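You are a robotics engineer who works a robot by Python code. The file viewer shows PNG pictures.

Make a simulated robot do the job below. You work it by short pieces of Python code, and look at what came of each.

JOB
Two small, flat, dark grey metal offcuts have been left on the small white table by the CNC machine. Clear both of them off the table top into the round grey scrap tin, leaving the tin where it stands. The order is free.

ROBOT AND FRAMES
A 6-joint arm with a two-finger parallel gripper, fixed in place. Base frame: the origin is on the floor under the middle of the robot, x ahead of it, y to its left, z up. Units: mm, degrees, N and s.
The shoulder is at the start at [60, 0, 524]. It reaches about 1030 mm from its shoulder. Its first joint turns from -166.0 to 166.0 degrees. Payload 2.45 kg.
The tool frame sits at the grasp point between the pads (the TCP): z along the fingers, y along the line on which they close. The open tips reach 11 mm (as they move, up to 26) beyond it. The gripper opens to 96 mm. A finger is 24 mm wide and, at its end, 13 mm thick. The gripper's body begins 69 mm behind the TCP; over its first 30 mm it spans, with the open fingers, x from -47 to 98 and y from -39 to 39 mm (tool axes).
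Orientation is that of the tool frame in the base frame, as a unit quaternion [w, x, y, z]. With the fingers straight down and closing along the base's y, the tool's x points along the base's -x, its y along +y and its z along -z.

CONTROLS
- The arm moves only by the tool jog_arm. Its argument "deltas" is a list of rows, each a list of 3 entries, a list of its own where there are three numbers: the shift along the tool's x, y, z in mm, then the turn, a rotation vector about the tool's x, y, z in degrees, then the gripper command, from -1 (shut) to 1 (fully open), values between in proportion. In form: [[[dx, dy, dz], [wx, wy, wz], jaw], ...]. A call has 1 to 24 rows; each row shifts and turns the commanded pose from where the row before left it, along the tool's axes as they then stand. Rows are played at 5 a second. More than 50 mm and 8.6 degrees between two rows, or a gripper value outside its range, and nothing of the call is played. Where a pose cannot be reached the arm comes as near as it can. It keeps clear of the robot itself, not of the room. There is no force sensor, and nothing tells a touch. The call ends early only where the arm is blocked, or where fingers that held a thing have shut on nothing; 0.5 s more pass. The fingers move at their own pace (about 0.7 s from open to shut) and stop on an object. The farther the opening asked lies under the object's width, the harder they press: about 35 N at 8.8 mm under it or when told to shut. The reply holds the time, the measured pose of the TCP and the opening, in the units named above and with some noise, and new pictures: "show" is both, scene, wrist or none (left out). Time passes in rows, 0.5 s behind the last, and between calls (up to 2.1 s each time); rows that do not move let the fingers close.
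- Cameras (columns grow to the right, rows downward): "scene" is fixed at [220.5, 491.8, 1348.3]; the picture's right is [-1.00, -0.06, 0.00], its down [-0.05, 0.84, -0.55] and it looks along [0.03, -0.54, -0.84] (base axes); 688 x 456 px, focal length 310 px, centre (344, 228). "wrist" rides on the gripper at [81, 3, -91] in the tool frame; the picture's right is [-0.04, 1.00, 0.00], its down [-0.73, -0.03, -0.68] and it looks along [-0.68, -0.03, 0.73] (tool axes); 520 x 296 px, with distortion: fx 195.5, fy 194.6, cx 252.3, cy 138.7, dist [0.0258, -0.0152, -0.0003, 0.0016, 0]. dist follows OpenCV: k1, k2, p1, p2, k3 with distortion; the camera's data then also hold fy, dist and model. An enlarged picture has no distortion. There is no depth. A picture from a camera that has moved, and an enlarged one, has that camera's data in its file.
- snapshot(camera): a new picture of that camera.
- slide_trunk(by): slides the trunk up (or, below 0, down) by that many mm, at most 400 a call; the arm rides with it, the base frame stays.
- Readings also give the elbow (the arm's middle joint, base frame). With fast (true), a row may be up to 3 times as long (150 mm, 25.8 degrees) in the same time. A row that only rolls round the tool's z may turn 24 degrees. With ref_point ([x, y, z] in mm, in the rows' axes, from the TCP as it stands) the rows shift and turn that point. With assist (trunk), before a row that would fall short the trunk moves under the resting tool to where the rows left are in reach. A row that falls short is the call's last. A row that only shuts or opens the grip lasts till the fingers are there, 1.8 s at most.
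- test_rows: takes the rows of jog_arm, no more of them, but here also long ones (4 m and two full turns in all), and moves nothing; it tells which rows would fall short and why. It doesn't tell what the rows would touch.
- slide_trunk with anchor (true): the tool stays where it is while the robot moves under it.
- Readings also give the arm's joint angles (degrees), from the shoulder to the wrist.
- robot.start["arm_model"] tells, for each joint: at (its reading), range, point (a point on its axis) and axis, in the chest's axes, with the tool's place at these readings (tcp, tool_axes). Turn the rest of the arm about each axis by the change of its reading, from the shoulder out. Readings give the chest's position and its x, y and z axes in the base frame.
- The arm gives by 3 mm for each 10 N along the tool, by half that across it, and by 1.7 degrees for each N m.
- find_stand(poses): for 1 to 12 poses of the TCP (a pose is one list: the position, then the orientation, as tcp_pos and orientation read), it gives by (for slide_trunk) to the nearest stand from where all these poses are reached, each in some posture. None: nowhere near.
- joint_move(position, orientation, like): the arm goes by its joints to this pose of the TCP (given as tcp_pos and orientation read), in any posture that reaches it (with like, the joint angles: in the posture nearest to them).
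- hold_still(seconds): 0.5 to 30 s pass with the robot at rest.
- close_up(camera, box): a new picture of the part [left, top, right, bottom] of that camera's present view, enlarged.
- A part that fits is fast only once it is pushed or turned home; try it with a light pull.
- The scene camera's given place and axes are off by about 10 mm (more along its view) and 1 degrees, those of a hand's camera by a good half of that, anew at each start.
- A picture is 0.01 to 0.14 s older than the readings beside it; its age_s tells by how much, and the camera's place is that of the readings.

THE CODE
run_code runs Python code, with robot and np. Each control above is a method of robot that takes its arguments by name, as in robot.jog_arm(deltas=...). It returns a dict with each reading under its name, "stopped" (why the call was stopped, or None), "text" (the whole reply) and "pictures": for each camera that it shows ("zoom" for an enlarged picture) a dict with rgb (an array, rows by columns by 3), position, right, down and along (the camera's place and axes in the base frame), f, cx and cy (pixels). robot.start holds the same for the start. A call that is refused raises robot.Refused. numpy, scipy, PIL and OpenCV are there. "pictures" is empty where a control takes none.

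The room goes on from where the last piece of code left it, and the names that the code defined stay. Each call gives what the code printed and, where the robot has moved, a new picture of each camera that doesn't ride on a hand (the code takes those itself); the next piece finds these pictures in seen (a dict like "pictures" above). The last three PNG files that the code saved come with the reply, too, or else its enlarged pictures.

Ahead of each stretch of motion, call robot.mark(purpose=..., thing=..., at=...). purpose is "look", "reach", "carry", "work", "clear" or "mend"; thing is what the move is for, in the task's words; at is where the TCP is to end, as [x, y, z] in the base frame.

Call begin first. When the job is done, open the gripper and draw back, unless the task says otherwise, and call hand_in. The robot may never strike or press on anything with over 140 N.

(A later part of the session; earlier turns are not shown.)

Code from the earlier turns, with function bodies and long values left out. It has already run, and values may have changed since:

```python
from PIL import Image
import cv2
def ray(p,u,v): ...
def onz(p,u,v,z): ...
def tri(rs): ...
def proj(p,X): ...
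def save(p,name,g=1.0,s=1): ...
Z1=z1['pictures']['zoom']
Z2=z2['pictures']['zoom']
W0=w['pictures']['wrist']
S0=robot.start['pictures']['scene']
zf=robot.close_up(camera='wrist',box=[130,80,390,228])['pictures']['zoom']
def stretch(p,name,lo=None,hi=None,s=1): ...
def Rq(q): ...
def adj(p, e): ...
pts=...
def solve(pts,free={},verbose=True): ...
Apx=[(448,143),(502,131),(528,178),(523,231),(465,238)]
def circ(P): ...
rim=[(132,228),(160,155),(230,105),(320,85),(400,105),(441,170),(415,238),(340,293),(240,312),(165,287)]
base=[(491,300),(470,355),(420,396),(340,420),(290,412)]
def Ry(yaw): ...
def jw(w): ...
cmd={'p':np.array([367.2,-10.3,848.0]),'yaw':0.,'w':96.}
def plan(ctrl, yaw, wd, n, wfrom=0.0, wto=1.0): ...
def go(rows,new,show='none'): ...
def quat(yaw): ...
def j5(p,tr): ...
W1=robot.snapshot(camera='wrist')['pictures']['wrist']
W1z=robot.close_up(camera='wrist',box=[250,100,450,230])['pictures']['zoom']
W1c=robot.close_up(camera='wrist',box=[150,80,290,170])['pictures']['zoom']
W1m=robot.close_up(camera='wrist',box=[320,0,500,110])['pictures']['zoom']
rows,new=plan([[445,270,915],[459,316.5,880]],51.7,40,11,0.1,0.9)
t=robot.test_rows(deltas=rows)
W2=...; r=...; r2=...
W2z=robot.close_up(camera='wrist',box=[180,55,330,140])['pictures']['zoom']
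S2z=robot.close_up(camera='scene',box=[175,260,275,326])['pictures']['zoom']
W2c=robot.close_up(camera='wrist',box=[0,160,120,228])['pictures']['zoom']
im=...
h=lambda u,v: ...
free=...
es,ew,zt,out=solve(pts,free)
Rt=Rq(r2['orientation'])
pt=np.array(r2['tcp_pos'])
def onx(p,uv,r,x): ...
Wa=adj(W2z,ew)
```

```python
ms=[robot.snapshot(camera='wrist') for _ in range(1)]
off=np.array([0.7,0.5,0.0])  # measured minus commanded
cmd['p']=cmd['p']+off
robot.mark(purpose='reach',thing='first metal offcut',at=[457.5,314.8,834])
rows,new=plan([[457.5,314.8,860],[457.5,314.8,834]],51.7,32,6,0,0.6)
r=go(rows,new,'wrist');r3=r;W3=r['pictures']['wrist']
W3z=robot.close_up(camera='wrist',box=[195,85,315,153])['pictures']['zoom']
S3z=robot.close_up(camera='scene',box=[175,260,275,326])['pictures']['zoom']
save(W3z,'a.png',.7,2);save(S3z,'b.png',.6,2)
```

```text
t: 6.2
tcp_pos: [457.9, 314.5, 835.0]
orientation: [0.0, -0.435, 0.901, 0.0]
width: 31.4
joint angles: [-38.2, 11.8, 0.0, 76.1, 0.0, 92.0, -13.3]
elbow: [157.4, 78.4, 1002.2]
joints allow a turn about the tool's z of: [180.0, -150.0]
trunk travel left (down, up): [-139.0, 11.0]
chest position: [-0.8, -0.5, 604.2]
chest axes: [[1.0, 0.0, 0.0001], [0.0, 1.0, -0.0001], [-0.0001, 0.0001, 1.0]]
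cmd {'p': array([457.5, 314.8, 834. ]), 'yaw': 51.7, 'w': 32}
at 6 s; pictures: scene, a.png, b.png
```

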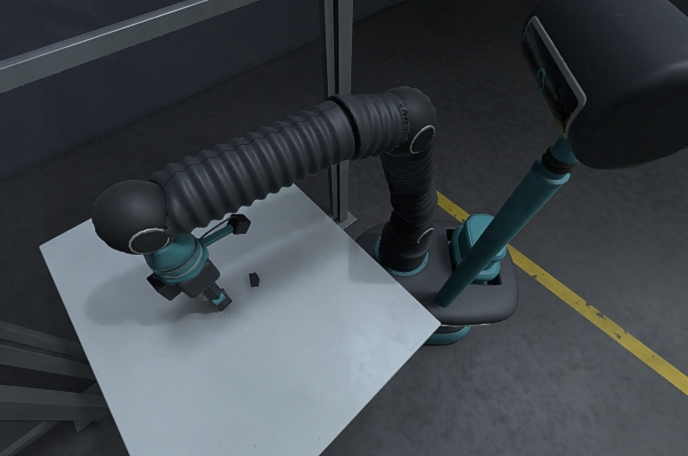

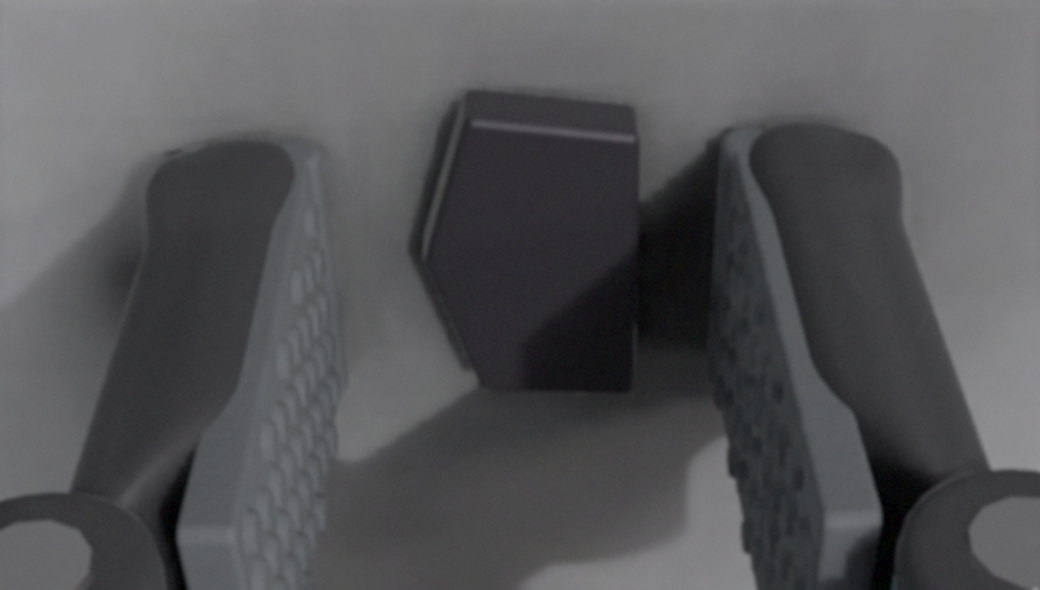

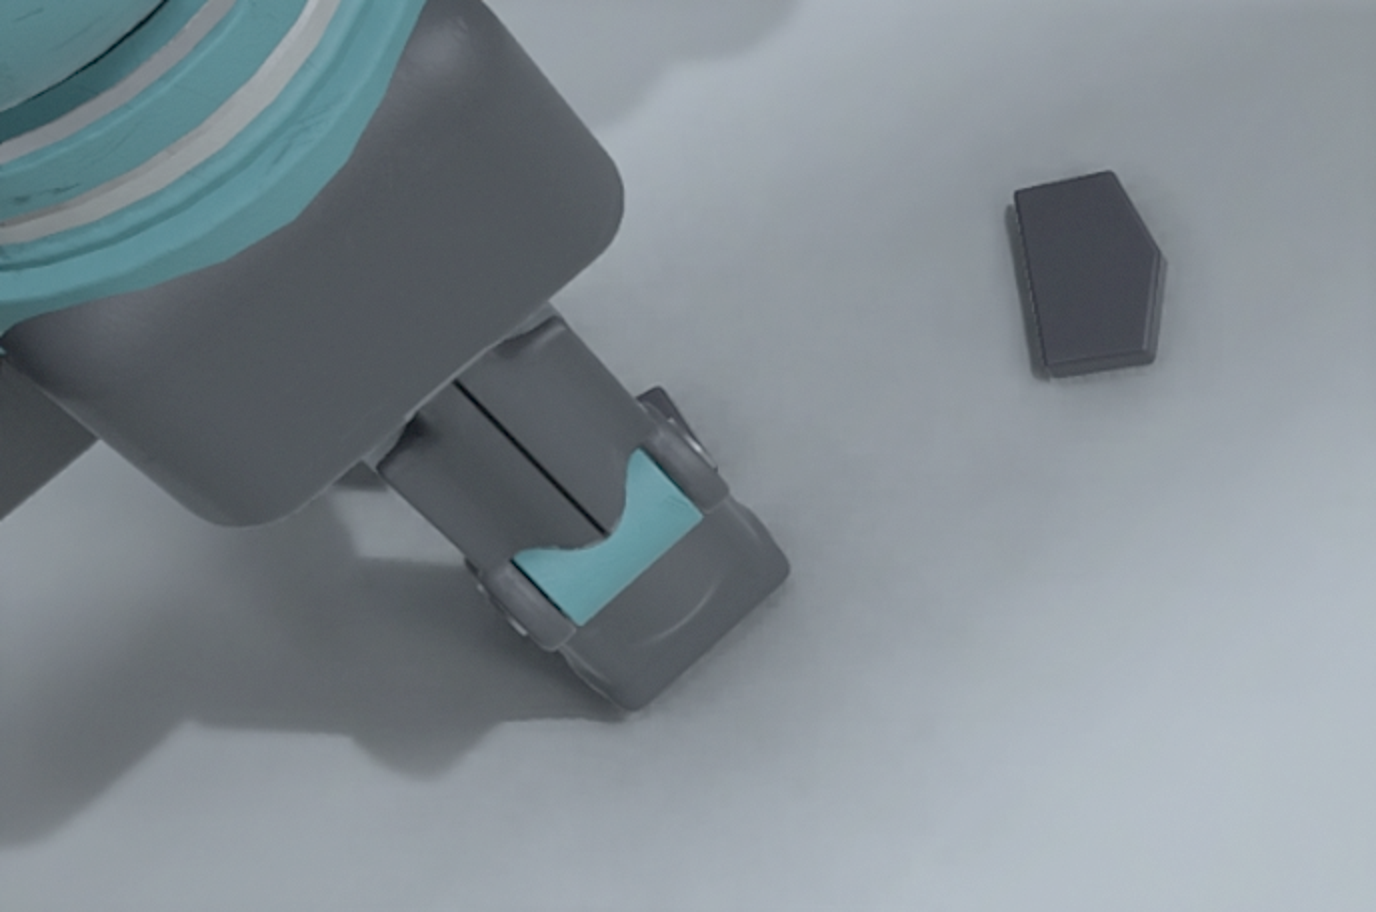

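```python
for n,uv in (('B0',(468,122)),('B1',(637,138)),('B2',(632,392)),('B3',(482,388)),('B4',(421,260))): free[n].append(('w',W3z,h(*uv)))
pts['B1b'].append(('w',W3z,h(635,106)))
es,ew,zt,out=solve(pts,free)
Wa=adj(W3z,ew)
print('tips now',onx(Wa,h(312,141),r3,12),onx(Wa,h(728,128),r3,12),onx(Wa,h(800,124),r3,12))
Z1a=adj(Z1,es);Z2a=adj(Z2,es)
print('base',circ(np.array([onz(Z2a,*p,zt) for p in base])))
for hh in (60,65,70,75,80): print(hh,circ(np.array([onz(Z2a,*p,zt+hh) for p in rim])))
PA=np.array([onz(Z1a,*p,zt+4.5) for p in Apx]);print(PA)
# rim overlay in wrist picture
im=np.clip(W1z['rgb']*1.6,0,255).astype(np.uint8).copy();im=cv2.resize(im,None,fx=2,fy=2)
c,rad=circ(np.array([onz(Z2a,*p,zt+70) for p in rim]))
a=np.linspace(0,2*np.pi,60)
for zz,rr in ((zt+70,rad),(zt,46)):
    for u in proj(adj(W1z,ew),np.c_[c[0]+rr*np.cos(a),c[1]+rr*np.sin(a),np.full(60,zz)]): cv2.circle(im,(int(u[0]*2),int(u[1]*2)),1,(255,0,0),-1)
Image.fromarray(im).save('a.png')
```

```text
cost 9.574371700060048 es [-1.5   7.03 13.89 -1.07 -0.27  0.39] ew [-2.5  -2.08  1.4  -0.26  0.35 -0.34] zt 806.5 +- 1.6
corner [505.2 -90.9 806.5]
m1 [338.  110.  806.5]
m2 [364.5 145.3 806.5]
m3 [305.7 127.9 806.5]
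corner2 [835.5 235.2 806.5]
B1b [443.7 310.6 806.5]
B0 [453.1 301.2 809.9]
B1 [443.9 310.5 810.5]
B2 [459.6 330.5 810.8]
B3 [469.7 322.2 809.9]
B4 [465.  309.  809.1]
tips now [ 12.   -17.02  26.1 ] [12.   15.5  26.27] [12.   21.14 26.55]
base (array([547.05, 108.88]), np.float64(46.089459606130504))
60 (array([553.19, 100.77]), np.float64(52.08292062390437))
65 (array([549.64, 104.95]), np.float64(51.52445189618396))
70 (array([546.09, 109.12]), np.float64(50.96598316846541))
75 (array([542.54, 113.3 ]), np.float64(50.4075144407524))
80 (array([538.99, 117.47]), np.float64(49.84904571303322))
[[412.6  272.31 811.02]
 [400.27 268.53 811.02]
 [391.56 280.19 811.02]
 [390.05 293.46 811.02]
 [403.32 295.91 811.02]]
at 6 s; pictures: a.png
```

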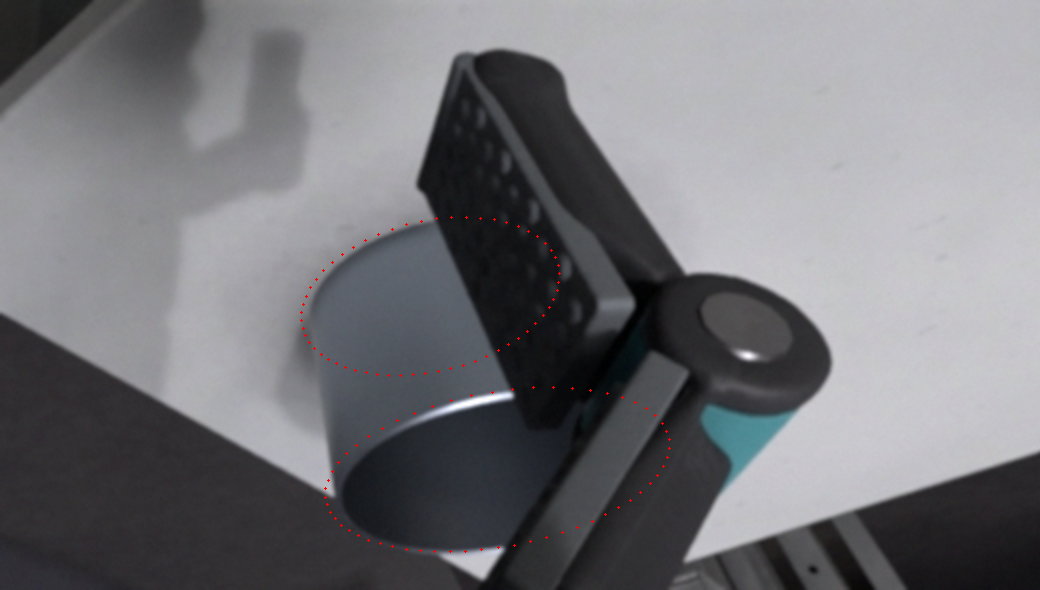

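```python
robot.mark(purpose='reach',thing='first metal offcut',at=[457.5,314.8,834])
r=go([[[0,0,0],[0,0,0],-1]],{'w':0.},'none')
W4z=robot.close_up(camera='wrist',box=[195,85,315,153])['pictures']['zoom'];save(W4z,'a.png',.7,2)
```

```text
t: 7.4
tcp_pos: [457.0, 313.5, 836.5]
orientation: [0.001, -0.435, 0.901, 0.001]
width: 17.2
joint angles: [-38.3, 11.7, 0.0, 76.2, 0.0, 92.0, -13.2]
elbow: [157.4, 78.4, 1002.2]
joints allow a turn about the tool's z of: [180.0, -150.0]
trunk travel left (down, up): [-139.0, 11.0]
chest position: [-0.8, -0.5, 604.2]
chest axes: [[1.0, 0.0, 0.0001], [0.0, 1.0, -0.0001], [-0.0001, 0.0001, 1.0]]
cmd {'p': array([457.5, 314.8, 834. ]), 'yaw': 51.7, 'w': 0.0}
at 7 s; pictures: scene, a.png
```

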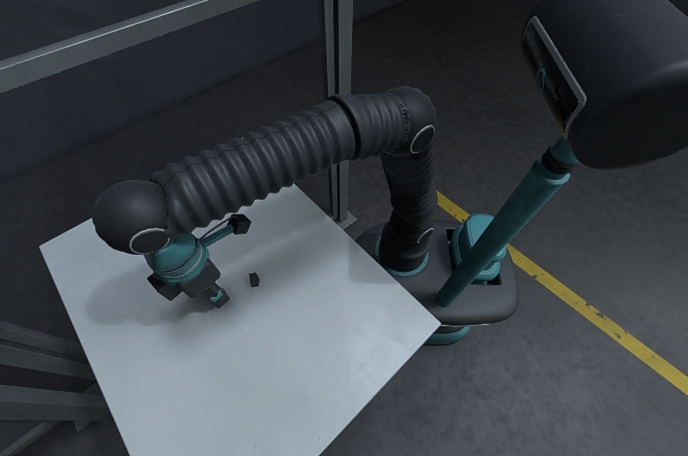

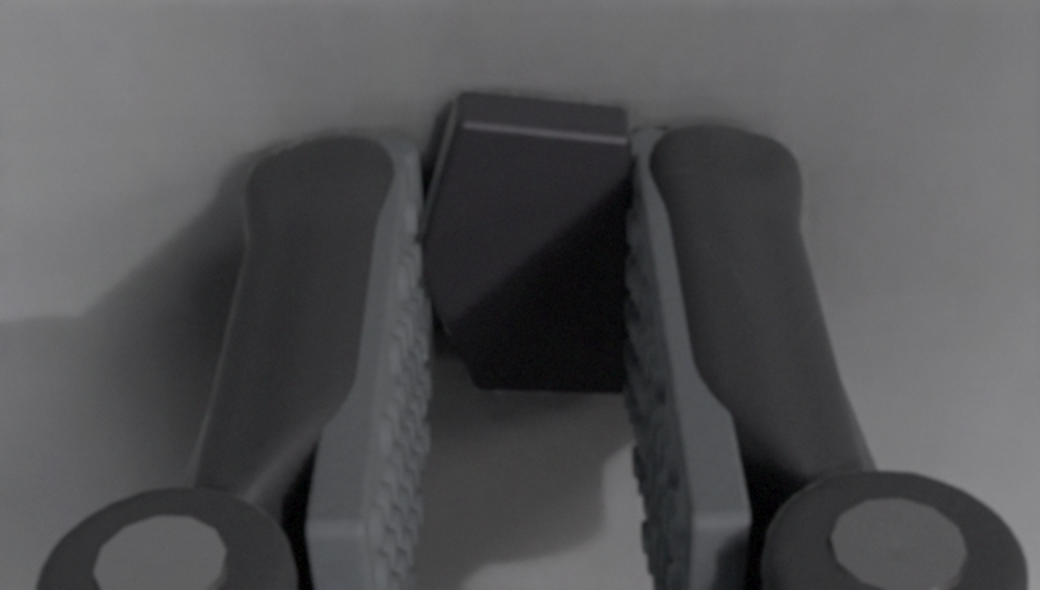

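```python
def trace(rows):
    p=cmd['p'].copy();y=cmd['yaw'];o=[]
    for d,wv,j in rows:
        p=p+Ry(y)@np.array(d);y-=wv[2];o.append(np.r_[p,np.hypot(p[0]-545,p[1]-112),(j+1)*48])
    return np.array(o)
robot.mark(purpose='carry',thing='first metal offcut to the scrap tin',at=[545,112,924])
rows,new=plan([[457.5,314.8,930],[485,250,935],[545,112,924]],75,0,12)
print(trace(rows))
t=robot.test_rows(deltas=rows);print(t['text'])
if 'every row is in reach' in t['text']:
    r=go(rows,new,'wrist');r5=r;W5=r['pictures']['wrist'];save(W5,'a.png',.6,2)
    S5z=robot.close_up(camera='scene',box=[130,140,260,226])['pictures']['zoom'];save(S5z,'b.png',.6)
    W5z=robot.close_up(camera='wrist',box=[130,10,390,200])['pictures']['zoom'];save(W5z,'c.png',.6,2)
```

```text
[[457.62 314.51 844.74 220.55   0.  ]
 [458.47 312.51 862.08 218.38   0.  ]
 [461.3  305.88 883.73 211.17   0.  ]
 [467.85 290.57 904.63 194.52   0.  ]
 [478.08 266.71 918.56 168.56   0.  ]
 [490.   239.   925.36 138.4    0.  ]
 [502.23 210.67 927.84 107.55   0.  ]
 [513.98 183.49 928.04  77.93   0.  ]
 [524.68 158.8  927.15  51.02   0.  ]
 [533.77 137.84 925.91  28.18   0.  ]
 [540.73 121.83 924.76  10.72   0.  ]
 [545.   112.   924.     0.     0.  ]]
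every row is in reach
t: 10.3
tcp_pos: [546.1, 110.8, 923.8]
orientation: [-0.001, -0.608, 0.794, -0.001]
width: 17.2
joint angles: [-12.9, 14.4, 0.0, 59.0, -0.2, 106.7, -62.1]
elbow: [198.1, 33.0, 997.9]
joints allow a turn about the tool's z of: [230.0, -110.0]
trunk travel left (down, up): [-139.0, 11.0]
chest position: [-0.6, -0.5, 604.2]
chest axes: [[1.0, 0.0, -0.0001], [0.0, 1.0, -0.0001], [0.0001, 0.0001, 1.0]]
cmd {'p': array([545., 112., 924.]), 'yaw': 75.0, 'w': 0}
at 10 s; pictures: scene, a.png, b.png, c.png
```

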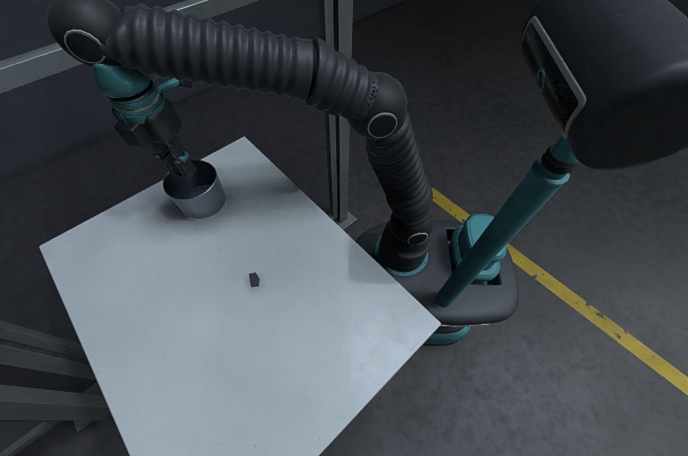

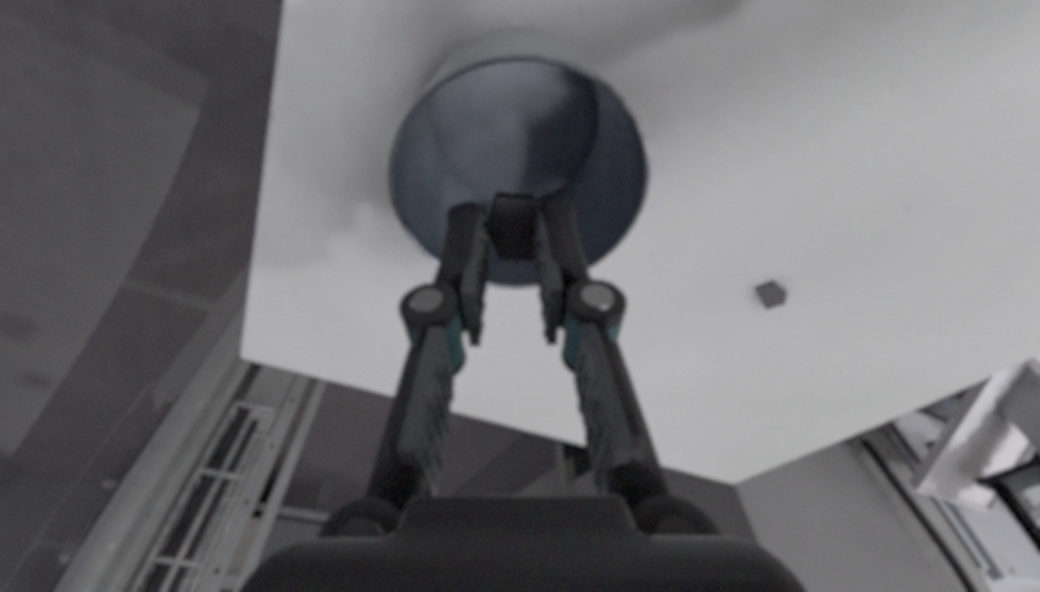

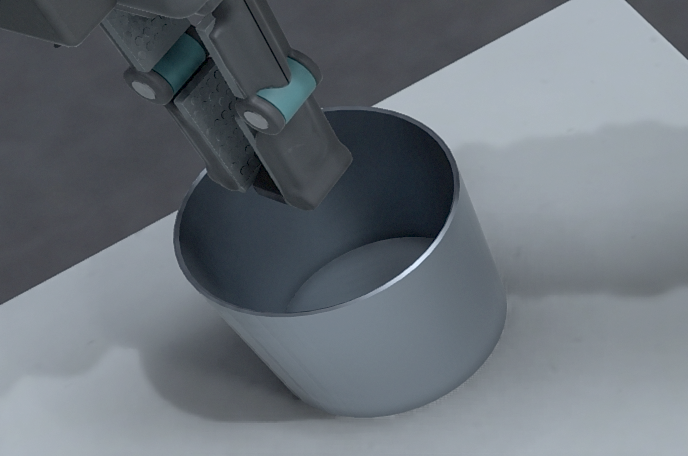

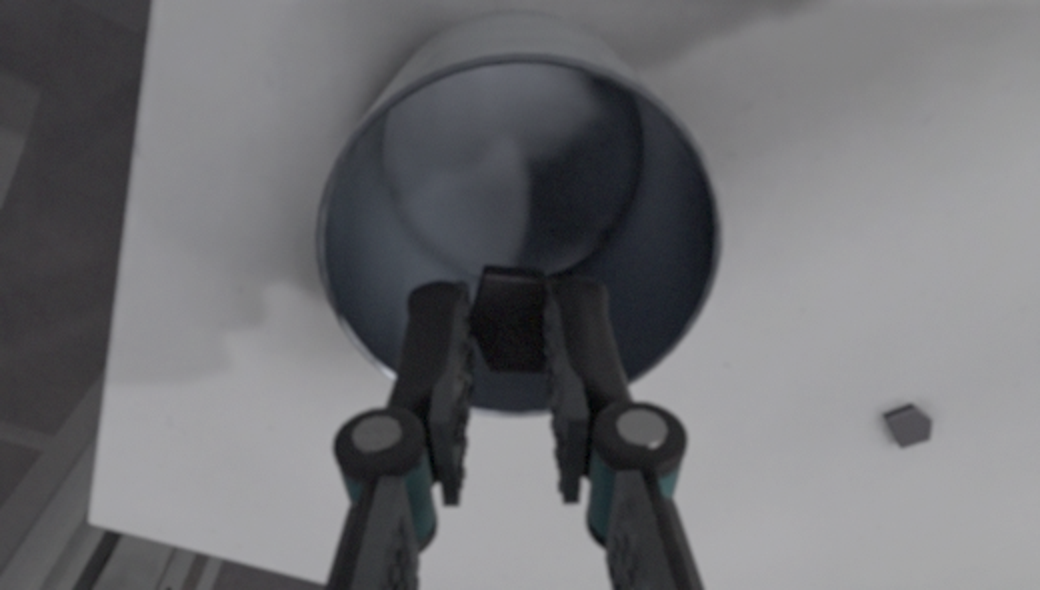

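```python
Wa=adj(W5z,ew)
rimw=[(316,235),(350,137),(430,72),(520,53),(620,78),(695,150),(722,235),(690,330),(520,415),(345,335)]
for z in (872,876,880,884): print(z,circ(np.array([onz(Wa,*h(*p),z) for p in rimw])),circ(np.array([onz(Z2a,*p,z) for p in rim])))
flo=[(384,150),(398,205),(440,255),(590,255),(630,205),(644,150)]
flos=[(253,304),(280,268),(325,238),(375,226),(412,227)]
for z in (808,812,816): print(z,circ(np.array([onz(Wa,*h(*p),z) for p in flo])),circ(np.array([onz(Z2a,*p,z) for p in flos])))
print(onz(Wa,*h(909,427),812))
```

```text
872 (array([542.36, 113.75]), np.float64(51.760432881170935)) (array([549.3 , 105.35]), np.float64(51.47061636972059))
876 (array([541.8 , 111.38]), np.float64(50.2737079270343)) (array([546.46, 108.69]), np.float64(51.02384138754867))
880 (array([541.23, 109.02]), np.float64(48.78698297290221)) (array([543.62, 112.03]), np.float64(50.57706640537646))
884 (array([540.67, 106.66]), np.float64(47.300258018774215)) (array([540.78, 115.37]), np.float64(50.13029142319982))
808 (array([540.9 , 111.35]), np.float64(43.10566862094601)) (array([548.64, 107.38]), np.float64(41.72895465923714))
812 (array([540.54, 109.77]), np.float64(42.2573834785789)) (array([546.15, 110.3 ]), np.float64(41.410910205087916))
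816 (array([540.19, 108.2 ]), np.float64(41.40909833622226)) (array([543.66, 113.21]), np.float64(41.092865750950075))
[398.04 280.26 812.  ]
at 10 s; pictures: none, as the robot has not moved
```

```python
robot.mark(purpose='carry',thing='first metal offcut into the scrap tin',at=[542.5,112,841.5])
rows,new=plan([[542.5,112,900],[542.5,112,841.5]],75,0,7)
r=go(rows,new)
if r['stopped'] is None and abs(r['tcp_pos'][2]-841.5)<4:
    robot.mark(purpose='clear',thing='first metal offcut',at=[542.5,112,841.5])
    r=go([[[0,0,0],[0,0,0],jw(27)]],{'w':27.},'wrist')
Wz=robot.close_up(camera='wrist',box=[130,30,390,200])['pictures']['zoom'];save(Wz,'a.png',.5,2)
Sz=robot.close_up(camera='scene',box=[130,140,260,226])['pictures']['zoom'];save(Sz,'b.png',.6)
```

```text
t: 12.2
tcp_pos: [543.7, 111.1, 840.7]
orientation: [-0.001, -0.608, 0.794, -0.001]
width: 17.2
joint angles: [-13.0, 10.3, 0.0, 77.2, -0.2, 92.6, -61.9]
elbow: [172.7, 24.7, 1005.3]
joints allow a turn about the tool's z of: [230.0, -110.0]
trunk travel left (down, up): [-139.0, 11.0]
chest position: [-0.7, -0.5, 604.2]
chest axes: [[1.0, 0.0, -0.0001], [0.0, 1.0, -0.0001], [0.0001, 0.0001, 1.0]]
cmd {'p': array([542.5, 112. , 841.5]), 'yaw': 75.0, 'w': 0}
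t: 13.0
tcp_pos: [542.7, 112.4, 841.7]
orientation: [-0.001, -0.608, 0.794, -0.001]
width: 26.7
joint angles: [-13.1, 10.3, 0.0, 77.2, -0.2, 92.6, -61.8]
elbow: [172.7, 24.7, 1005.3]
joints allow a turn about the tool's z of: [230.0, -110.0]
trunk travel left (down, up): [-139.0, 11.0]
chest position: [-0.7, -0.5, 604.2]
chest axes: [[1.0, 0.0, -0.0001], [0.0, 1.0, -0.0001], [0.0001, 0.0001, 1.0]]
cmd {'p': array([542.5, 112. , 841.5]), 'yaw': 75.0, 'w': 27.0}
at 13 s; pictures: scene, a.png, b.png
```

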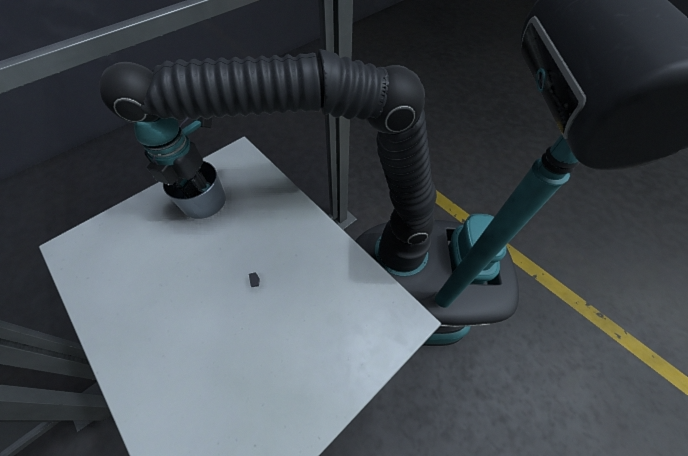

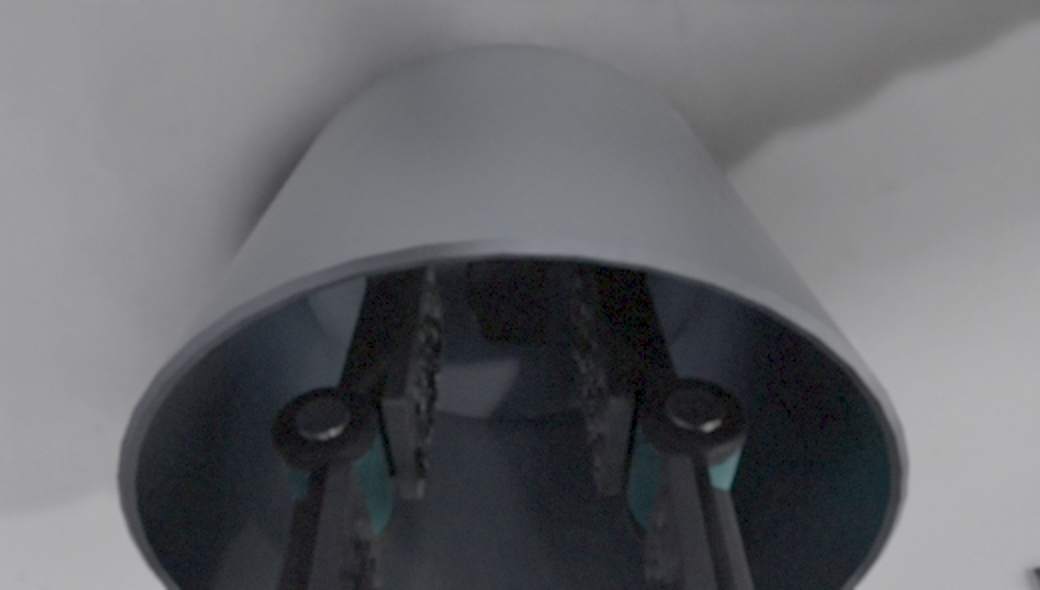

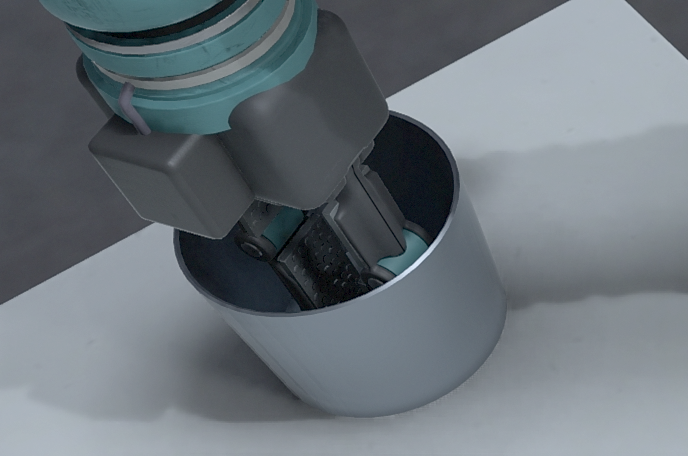

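```python
robot.mark(purpose='clear',thing='scrap tin',at=[541,114,922])
rows,new=plan([[542.5,112,900],[542.5,112,915],[541,114,922]],78,27,5)
r=go(rows,new,'wrist');save(r['pictures']['wrist'],'a.png',.6,2)
if r['stopped'] is None and r['tcp_pos'][2]>918:
    robot.mark(purpose='reach',thing='second metal offcut',at=[399.5,281,862])
    rows,new=plan([[470,198,932],[399.5,281,915],[399.5,281,862]],111.5,34,9,0.2,0.6)
    print(trace(rows))
    t=robot.test_rows(deltas=rows);print(t['text'])
    if 'every row is in reach' in t['text']:
        r=go(rows,new);r6=r
        W6z=robot.close_up(camera='wrist',box=[195,62,315,130])['pictures']['zoom'];save(W6z,'b.png',.7,2)
```

```text
t: 14.5
tcp_pos: [541.4, 113.9, 920.5]
orientation: [0.0, -0.628, 0.778, -0.002]
width: 26.7
joint angles: [-13.3, 13.4, 0.0, 60.7, -0.2, 105.7, -64.6]
elbow: [192.9, 29.6, 1001.2]
joints allow a turn about the tool's z of: [230.0, -100.0]
trunk travel left (down, up): [-139.0, 11.0]
chest position: [-0.6, -0.5, 604.2]
chest axes: [[1.0, 0.0, -0.0001], [0.0, 1.0, -0.0002], [0.0001, 0.0002, 1.0]]
cmd {'p': array([541., 114., 922.]), 'yaw': 78.0, 'w': 27}
[[531.96 124.69 923.13  18.19  27.  ]
 [516.54 142.92 924.37  42.03  27.39]
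 [496.53 166.56 924.63  72.98  29.33]
 [473.81 193.38 922.82 108.12  31.28]
 [450.37 221.05 917.85 144.38  33.22]
 [428.42 246.93 908.64 178.32  34.  ]
 [410.79 267.7  894.16 205.56  34.  ]
 [401.23 278.96 875.69 220.34  34.  ]
 [399.5  281.   862.   223.01  34.  ]]
every row is in reach
t: 16.8
tcp_pos: [400.6, 280.6, 859.9]
orientation: [0.003, 0.827, -0.563, 0.0]
width: 33.2
joint angles: [-39.6, 2.9, 0.0, 83.4, -0.1, 94.0, -71.9]
elbow: [103.5, 38.9, 1020.6]
joints allow a turn about the tool's z of: [240.0, -100.0]
trunk travel left (down, up): [-139.0, 11.0]
chest position: [-0.7, -0.5, 604.2]
chest axes: [[1.0, 0.0, -0.0001], [0.0, 1.0, -0.0002], [0.0001, 0.0002, 1.0]]
cmd {'p': array([399.5, 281. , 862. ]), 'yaw': 111.5, 'w': 34}
at 17 s; pictures: scene, a.png, b.png
```

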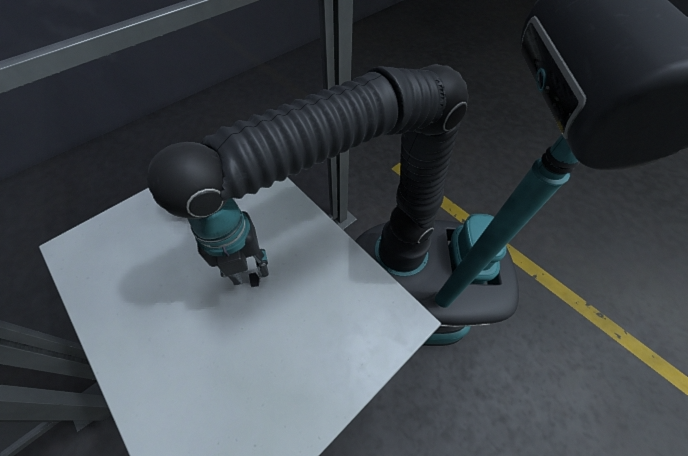

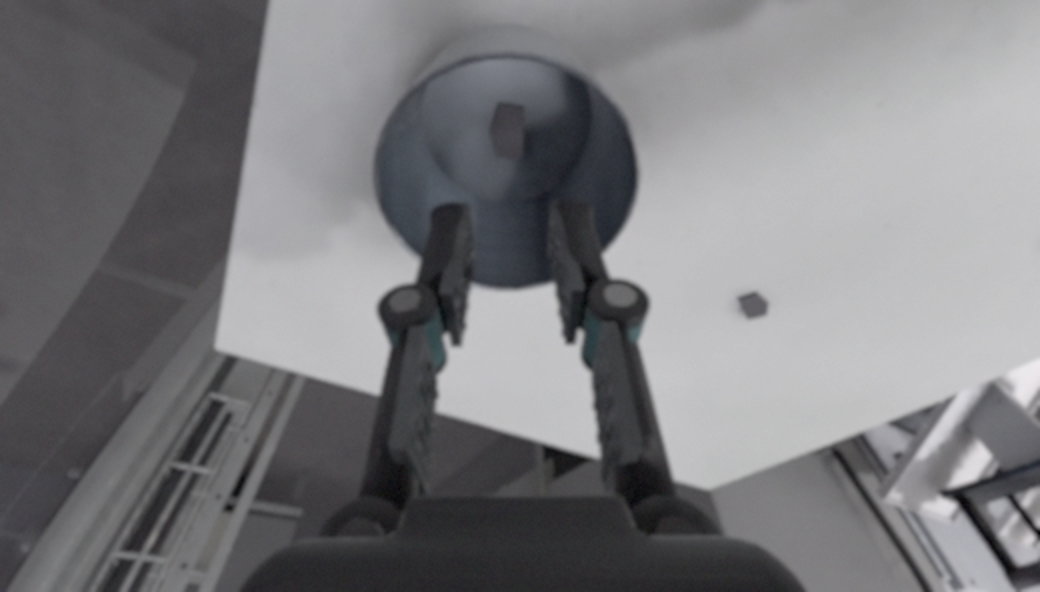

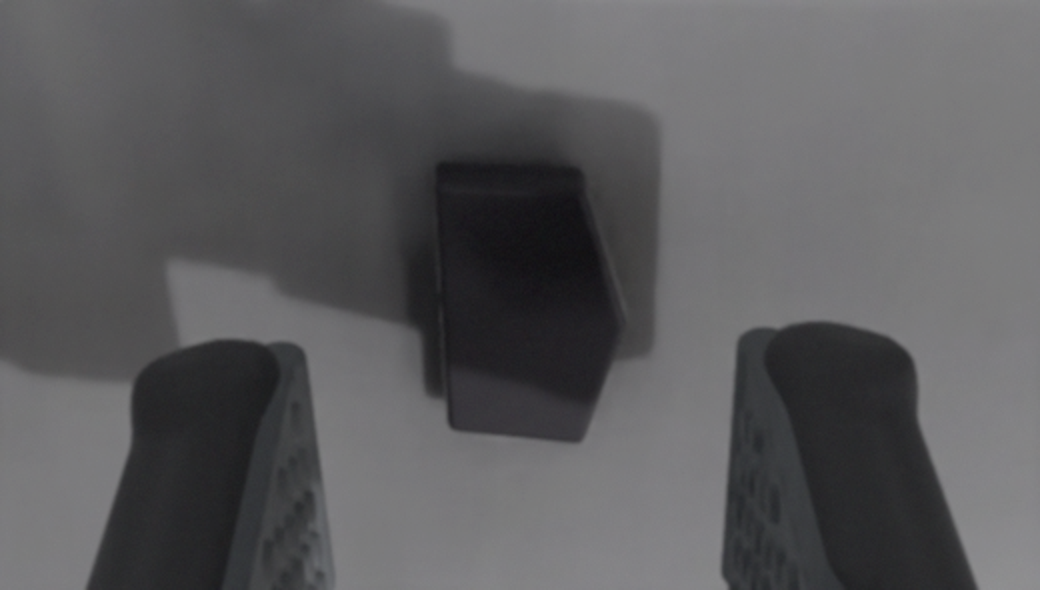

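```python
Wa=adj(W6z,ew);Rt=Rq(r6['orientation']);pt=np.array(r6['tcp_pos'])
print(W6z['position'],pt+Rt@np.array([81,3,-91]))
for z in (810.5,812.5):
    P=np.array([onz(Wa,*h(*p),z) for p in [(436,192),(584,194),(624,335),(583,442),(448,430)]])
    print(((P-pt)@Rt))
print(np.array([onz(adj(W3z,ew),*free[n][-1][2],810.5)-r3['tcp_pos'] for n in free])@Rq(r3['orientation']))
ps=np.array([robot.snapshot(camera='wrist')['pictures']['wrist']['position'] for _ in range(6)]);print(ps-Rt@np.array([81,3,-91]))
```

```text
[426.6 203.5 951.7] [427.81 204.59 951.19]
[[ 10.38  -5.87  49.41]
 [  9.75   7.24  49.47]
 [ -4.84  11.08  49.44]
 [-17.03   7.24  49.38]
 [-15.13  -6.11  49.32]]
[[ 11.41  -5.76  47.41]
 [ 10.8    7.17  47.47]
 [ -3.59  10.95  47.44]
 [-15.59   7.16  47.38]
 [-13.73  -5.99  47.32]]
[[ 14.3   -4.67  24.5 ]
 [ 12.45   8.29  24.5 ]
 [-13.36   8.48  24.5 ]
 [-12.47  -4.63  24.5 ]
 [  1.44  -9.09  24.5 ]]
[[399.39 279.51 860.41]
 [399.39 279.51 860.41]
 [399.39 279.51 860.41]
 [399.39 279.51 860.41]
 [399.39 279.51 860.41]
 [399.39 279.51 860.41]]
at 17 s; pictures: none, as the robot has not moved
```

```python
cmd['p']=np.array([399.8,280.3,860.5])
tg=[397.8,282.7,835.4]
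robot.mark(purpose='reach',thing='second metal offcut',at=tg)
rows,new=plan([[tg[0],tg[1],850],tg],111.5,34,4)
rows.append([[0,0,0],[0,0,0],-1]);new['w']=0.
r=go(rows,new)
Wz=robot.close_up(camera='wrist',box=[195,85,315,153])['pictures']['zoom'];save(Wz,'a.png',.6,2)
```

```text
t: 18.7
tcp_pos: [397.8, 283.7, 836.0]
orientation: [0.002, 0.827, -0.563, 0.0]
width: 17.3
joint angles: [-39.9, 2.3, 0.0, 87.7, -0.1, 90.2, -71.5]
elbow: [104.0, 39.0, 1018.6]
joints allow a turn about the tool's z of: [240.0, -100.0]
trunk travel left (down, up): [-139.0, 11.0]
chest position: [-0.7, -0.5, 604.2]
chest axes: [[1.0, 0.0, 0.0], [0.0, 1.0, -0.0002], [0.0, 0.0002, 1.0]]
cmd {'p': array([397.8, 282.7, 835.4]), 'yaw': 111.5, 'w': 0.0}
at 19 s; pictures: scene, a.png
```

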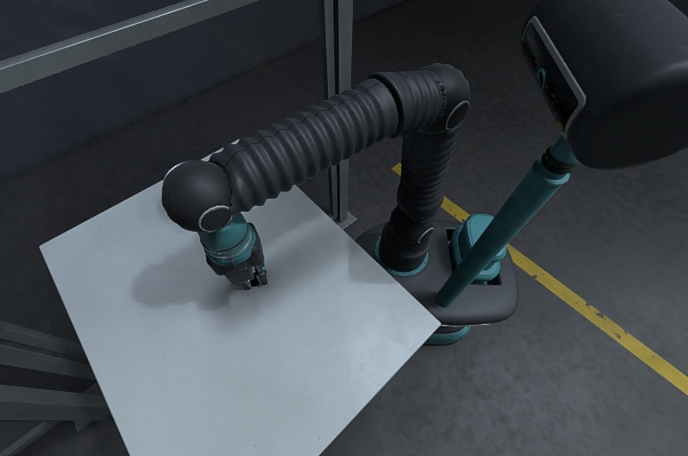

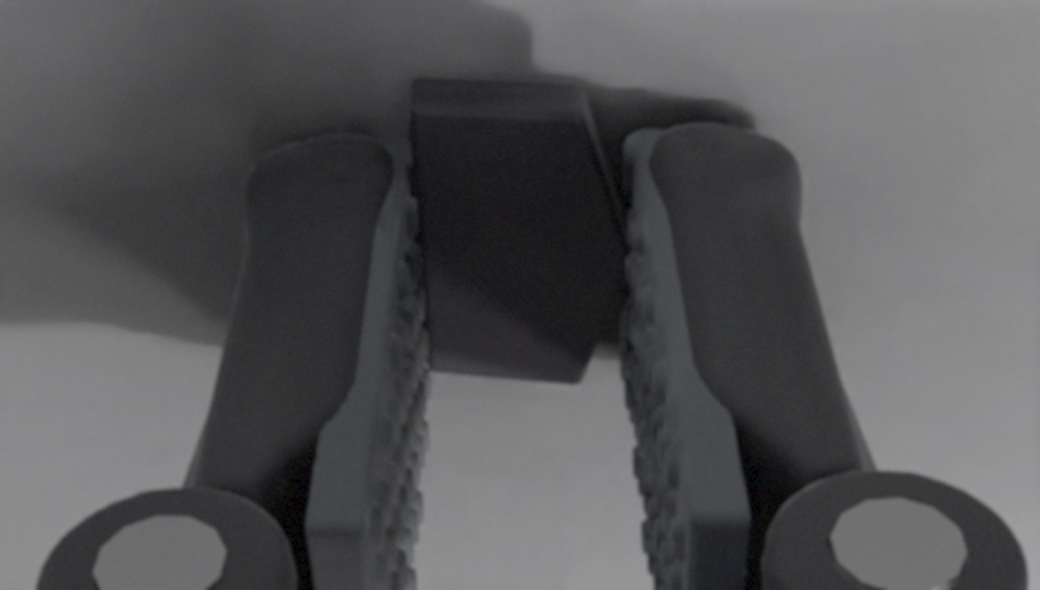

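```python
robot.mark(purpose='carry',thing='second metal offcut into the scrap tin',at=[542.5,112,846])
c0=dict(cmd)
rows1,n1=plan([[397.8,282.7,930],[440,232,935],[542.5,112,924]],111.5,0,12);cmd.update(n1)
rows2,n2=plan([[542.5,112,846]],111.5,0,7);cmd.update(c0)
rows=rows1+rows2
print(trace(rows))
t=robot.test_rows(deltas=rows);print(t['text'])
if 'every row is in reach' in t['text']:
    r=go(rows,n2)
    Wz=robot.close_up(camera='wrist',box=[130,30,390,200])['pictures']['zoom'];save(Wz,'a.png',.5,2)
    Sz=robot.close_up(camera='scene',box=[130,140,260,226])['pictures']['zoom'];save(Sz,'b.png',.6)
```

```text
[[398.   282.46 846.24 225.09   0.  ]
 [399.39 280.79 863.73 222.92   0.  ]
 [404.1  275.17 885.53 215.59   0.  ]
 [415.15 262.01 906.28 198.41   0.  ]
 [432.27 241.68 919.58 171.83   0.  ]
 [452.01 218.35 925.81 141.27   0.  ]
 [472.16 194.59 927.96 110.12   0.  ]
 [491.5  171.82 928.    80.26   0.  ]
 [509.09 151.16 927.08  53.13   0.  ]
 [524.05 133.62 925.85  30.11   0.  ]
 [535.47 120.23 924.74  12.59   0.  ]
 [542.5  112.   924.     2.5    0.  ]
 [542.5  112.   917.63   2.5    0.  ]
 [542.5  112.   906.49   2.5    0.  ]
 [542.5  112.   892.48   2.5    0.  ]
 [542.5  112.   877.52   2.5    0.  ]
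 [542.5  112.   863.51   2.5    0.  ]
 [542.5  112.   852.37   2.5    0.  ]
 [542.5  112.   846.     2.5    0.  ]]
every row is in reach
t: 22.9
tcp_pos: [541.8, 111.3, 846.7]
orientation: [0.002, 0.827, -0.563, 0.0]
width: 17.3
joint angles: [-13.2, 10.5, 0.0, 76.2, -0.2, 93.5, -98.3]
elbow: [171.7, 26.4, 1005.6]
joints allow a turn about the tool's z of: [270.0, -70.0]
trunk travel left (down, up): [-139.0, 11.0]
chest position: [-0.6, -0.5, 604.2]
chest axes: [[1.0, 0.0, -0.0001], [0.0, 1.0, -0.0001], [0.0001, 0.0001, 1.0]]
cmd {'p': array([542.5, 112. , 846. ]), 'yaw': 111.5, 'w': 0}
at 23 s; pictures: scene, a.png, b.png
```

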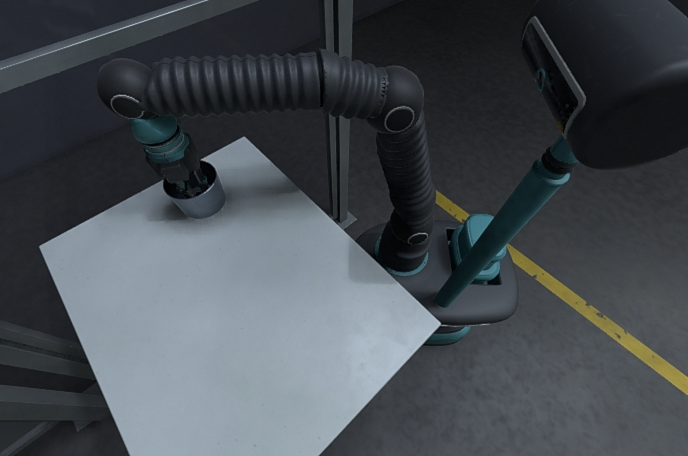

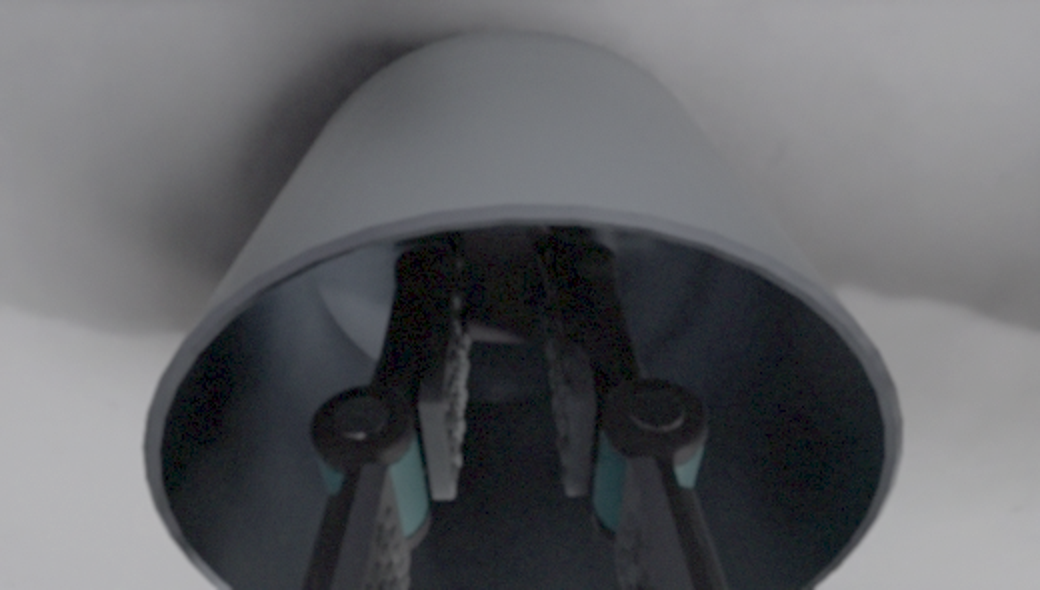

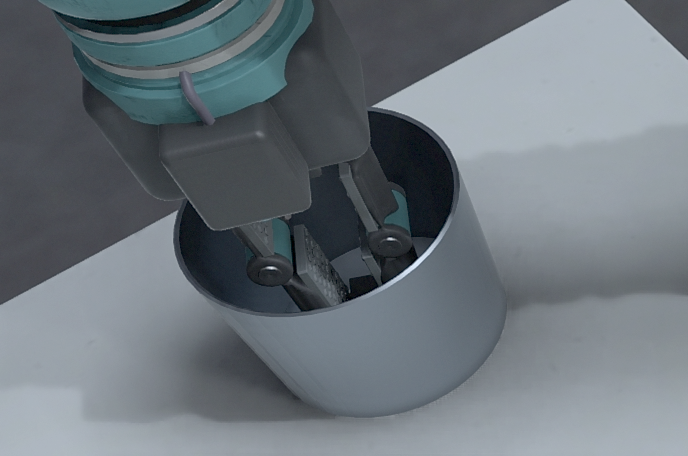

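```python
robot.mark(purpose='clear',thing='second metal offcut and scrap tin',at=[505,108,965])
c0=dict(cmd);cmd['w']=27.
rows,new=plan([[542.5,112,930],[542.5,112,935],[542.5,112,945],[505,108,965]],111.5,96,9,0.66,1.0)
cmd.update(c0)
rows=[[[0,0,0],[0,0,0],jw(27)]]+rows
print(trace(rows))
t=robot.test_rows(deltas=rows);print(t['text'])
if 'every row is in reach' in t['text']:
    r=go(rows,new,'wrist')
    Wz=robot.close_up(camera='wrist',box=[130,0,310,120])['pictures']['zoom'];save(Wz,'a.png',.6,2)
    Sz=robot.close_up(camera='scene',box=[140,145,260,225])['pictures']['zoom'];save(Sz,'b.png',1)
```

```text
[[542.5  112.   846.     2.5   27.  ]
 [542.5  112.   853.81   2.5   27.  ]
 [542.5  112.   867.11   2.5   27.  ]
 [542.49 112.   884.33   2.51  27.  ]
 [542.37 111.99 903.9    2.63  27.  ]
 [541.52 111.9  924.23   3.48  27.  ]
 [535.59 111.26 942.62   9.44  28.35]
 [523.01 109.92 954.18  22.09  50.9 ]
 [511.8  108.72 961.24  33.36  73.45]
 [505.   108.   965.    40.2   96.  ]]
every row is in reach
t: 25.8
tcp_pos: [505.2, 107.7, 966.1]
orientation: [0.0, 0.827, -0.562, 0.002]
width: 96.3
joint angles: [-13.7, 10.8, 0.0, 56.9, -0.2, 112.2, -97.9]
elbow: [176.7, 24.9, 1005.6]
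joints allow a turn about the tool's z of: [270.0, -70.0]
trunk travel left (down, up): [-139.0, 11.0]
chest position: [-0.6, -0.5, 604.2]
chest axes: [[1.0, 0.0, -0.0001], [0.0, 1.0, -0.0001], [0.0001, 0.0001, 1.0]]
cmd {'p': array([505., 108., 965.]), 'yaw': 111.5, 'w': 96}
at 26 s; pictures: scene, a.png, b.png
```

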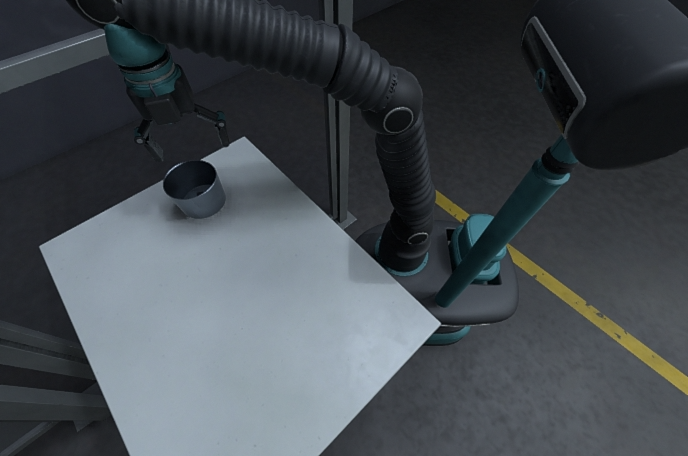

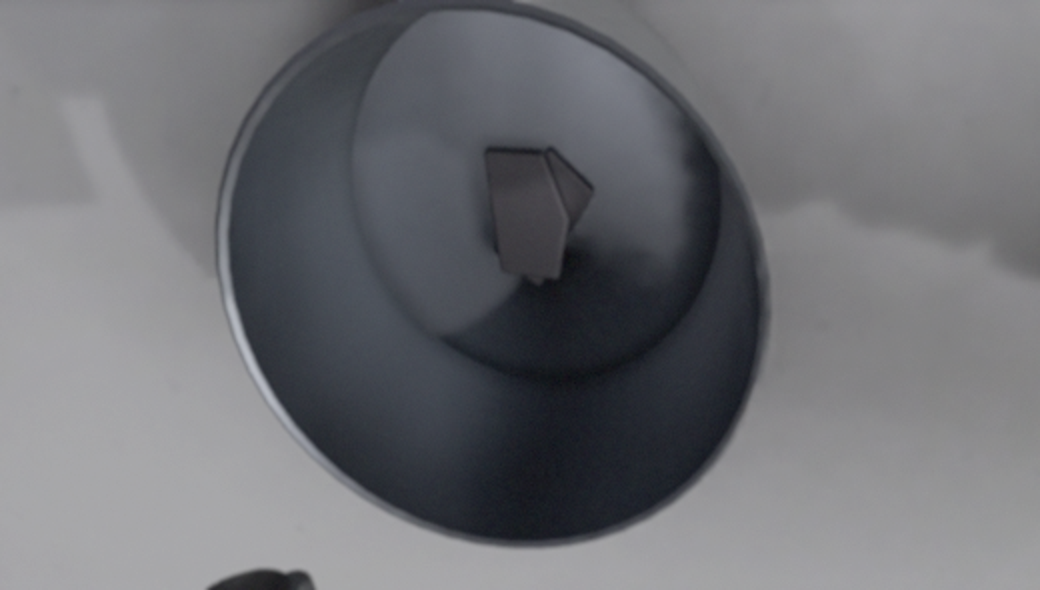

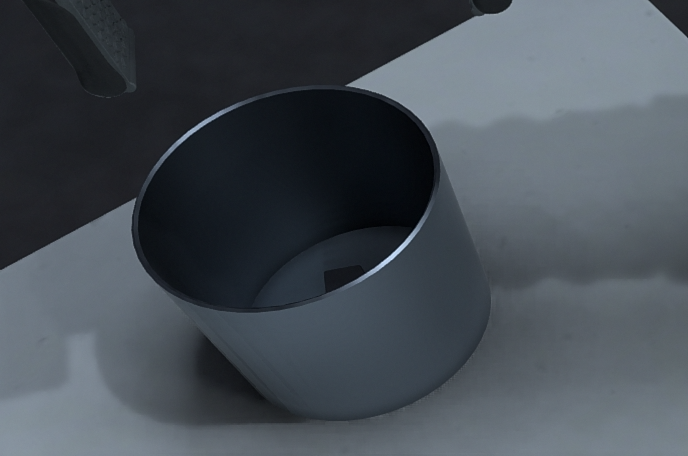

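Request:
hand_in()

```text
Handed in.
```

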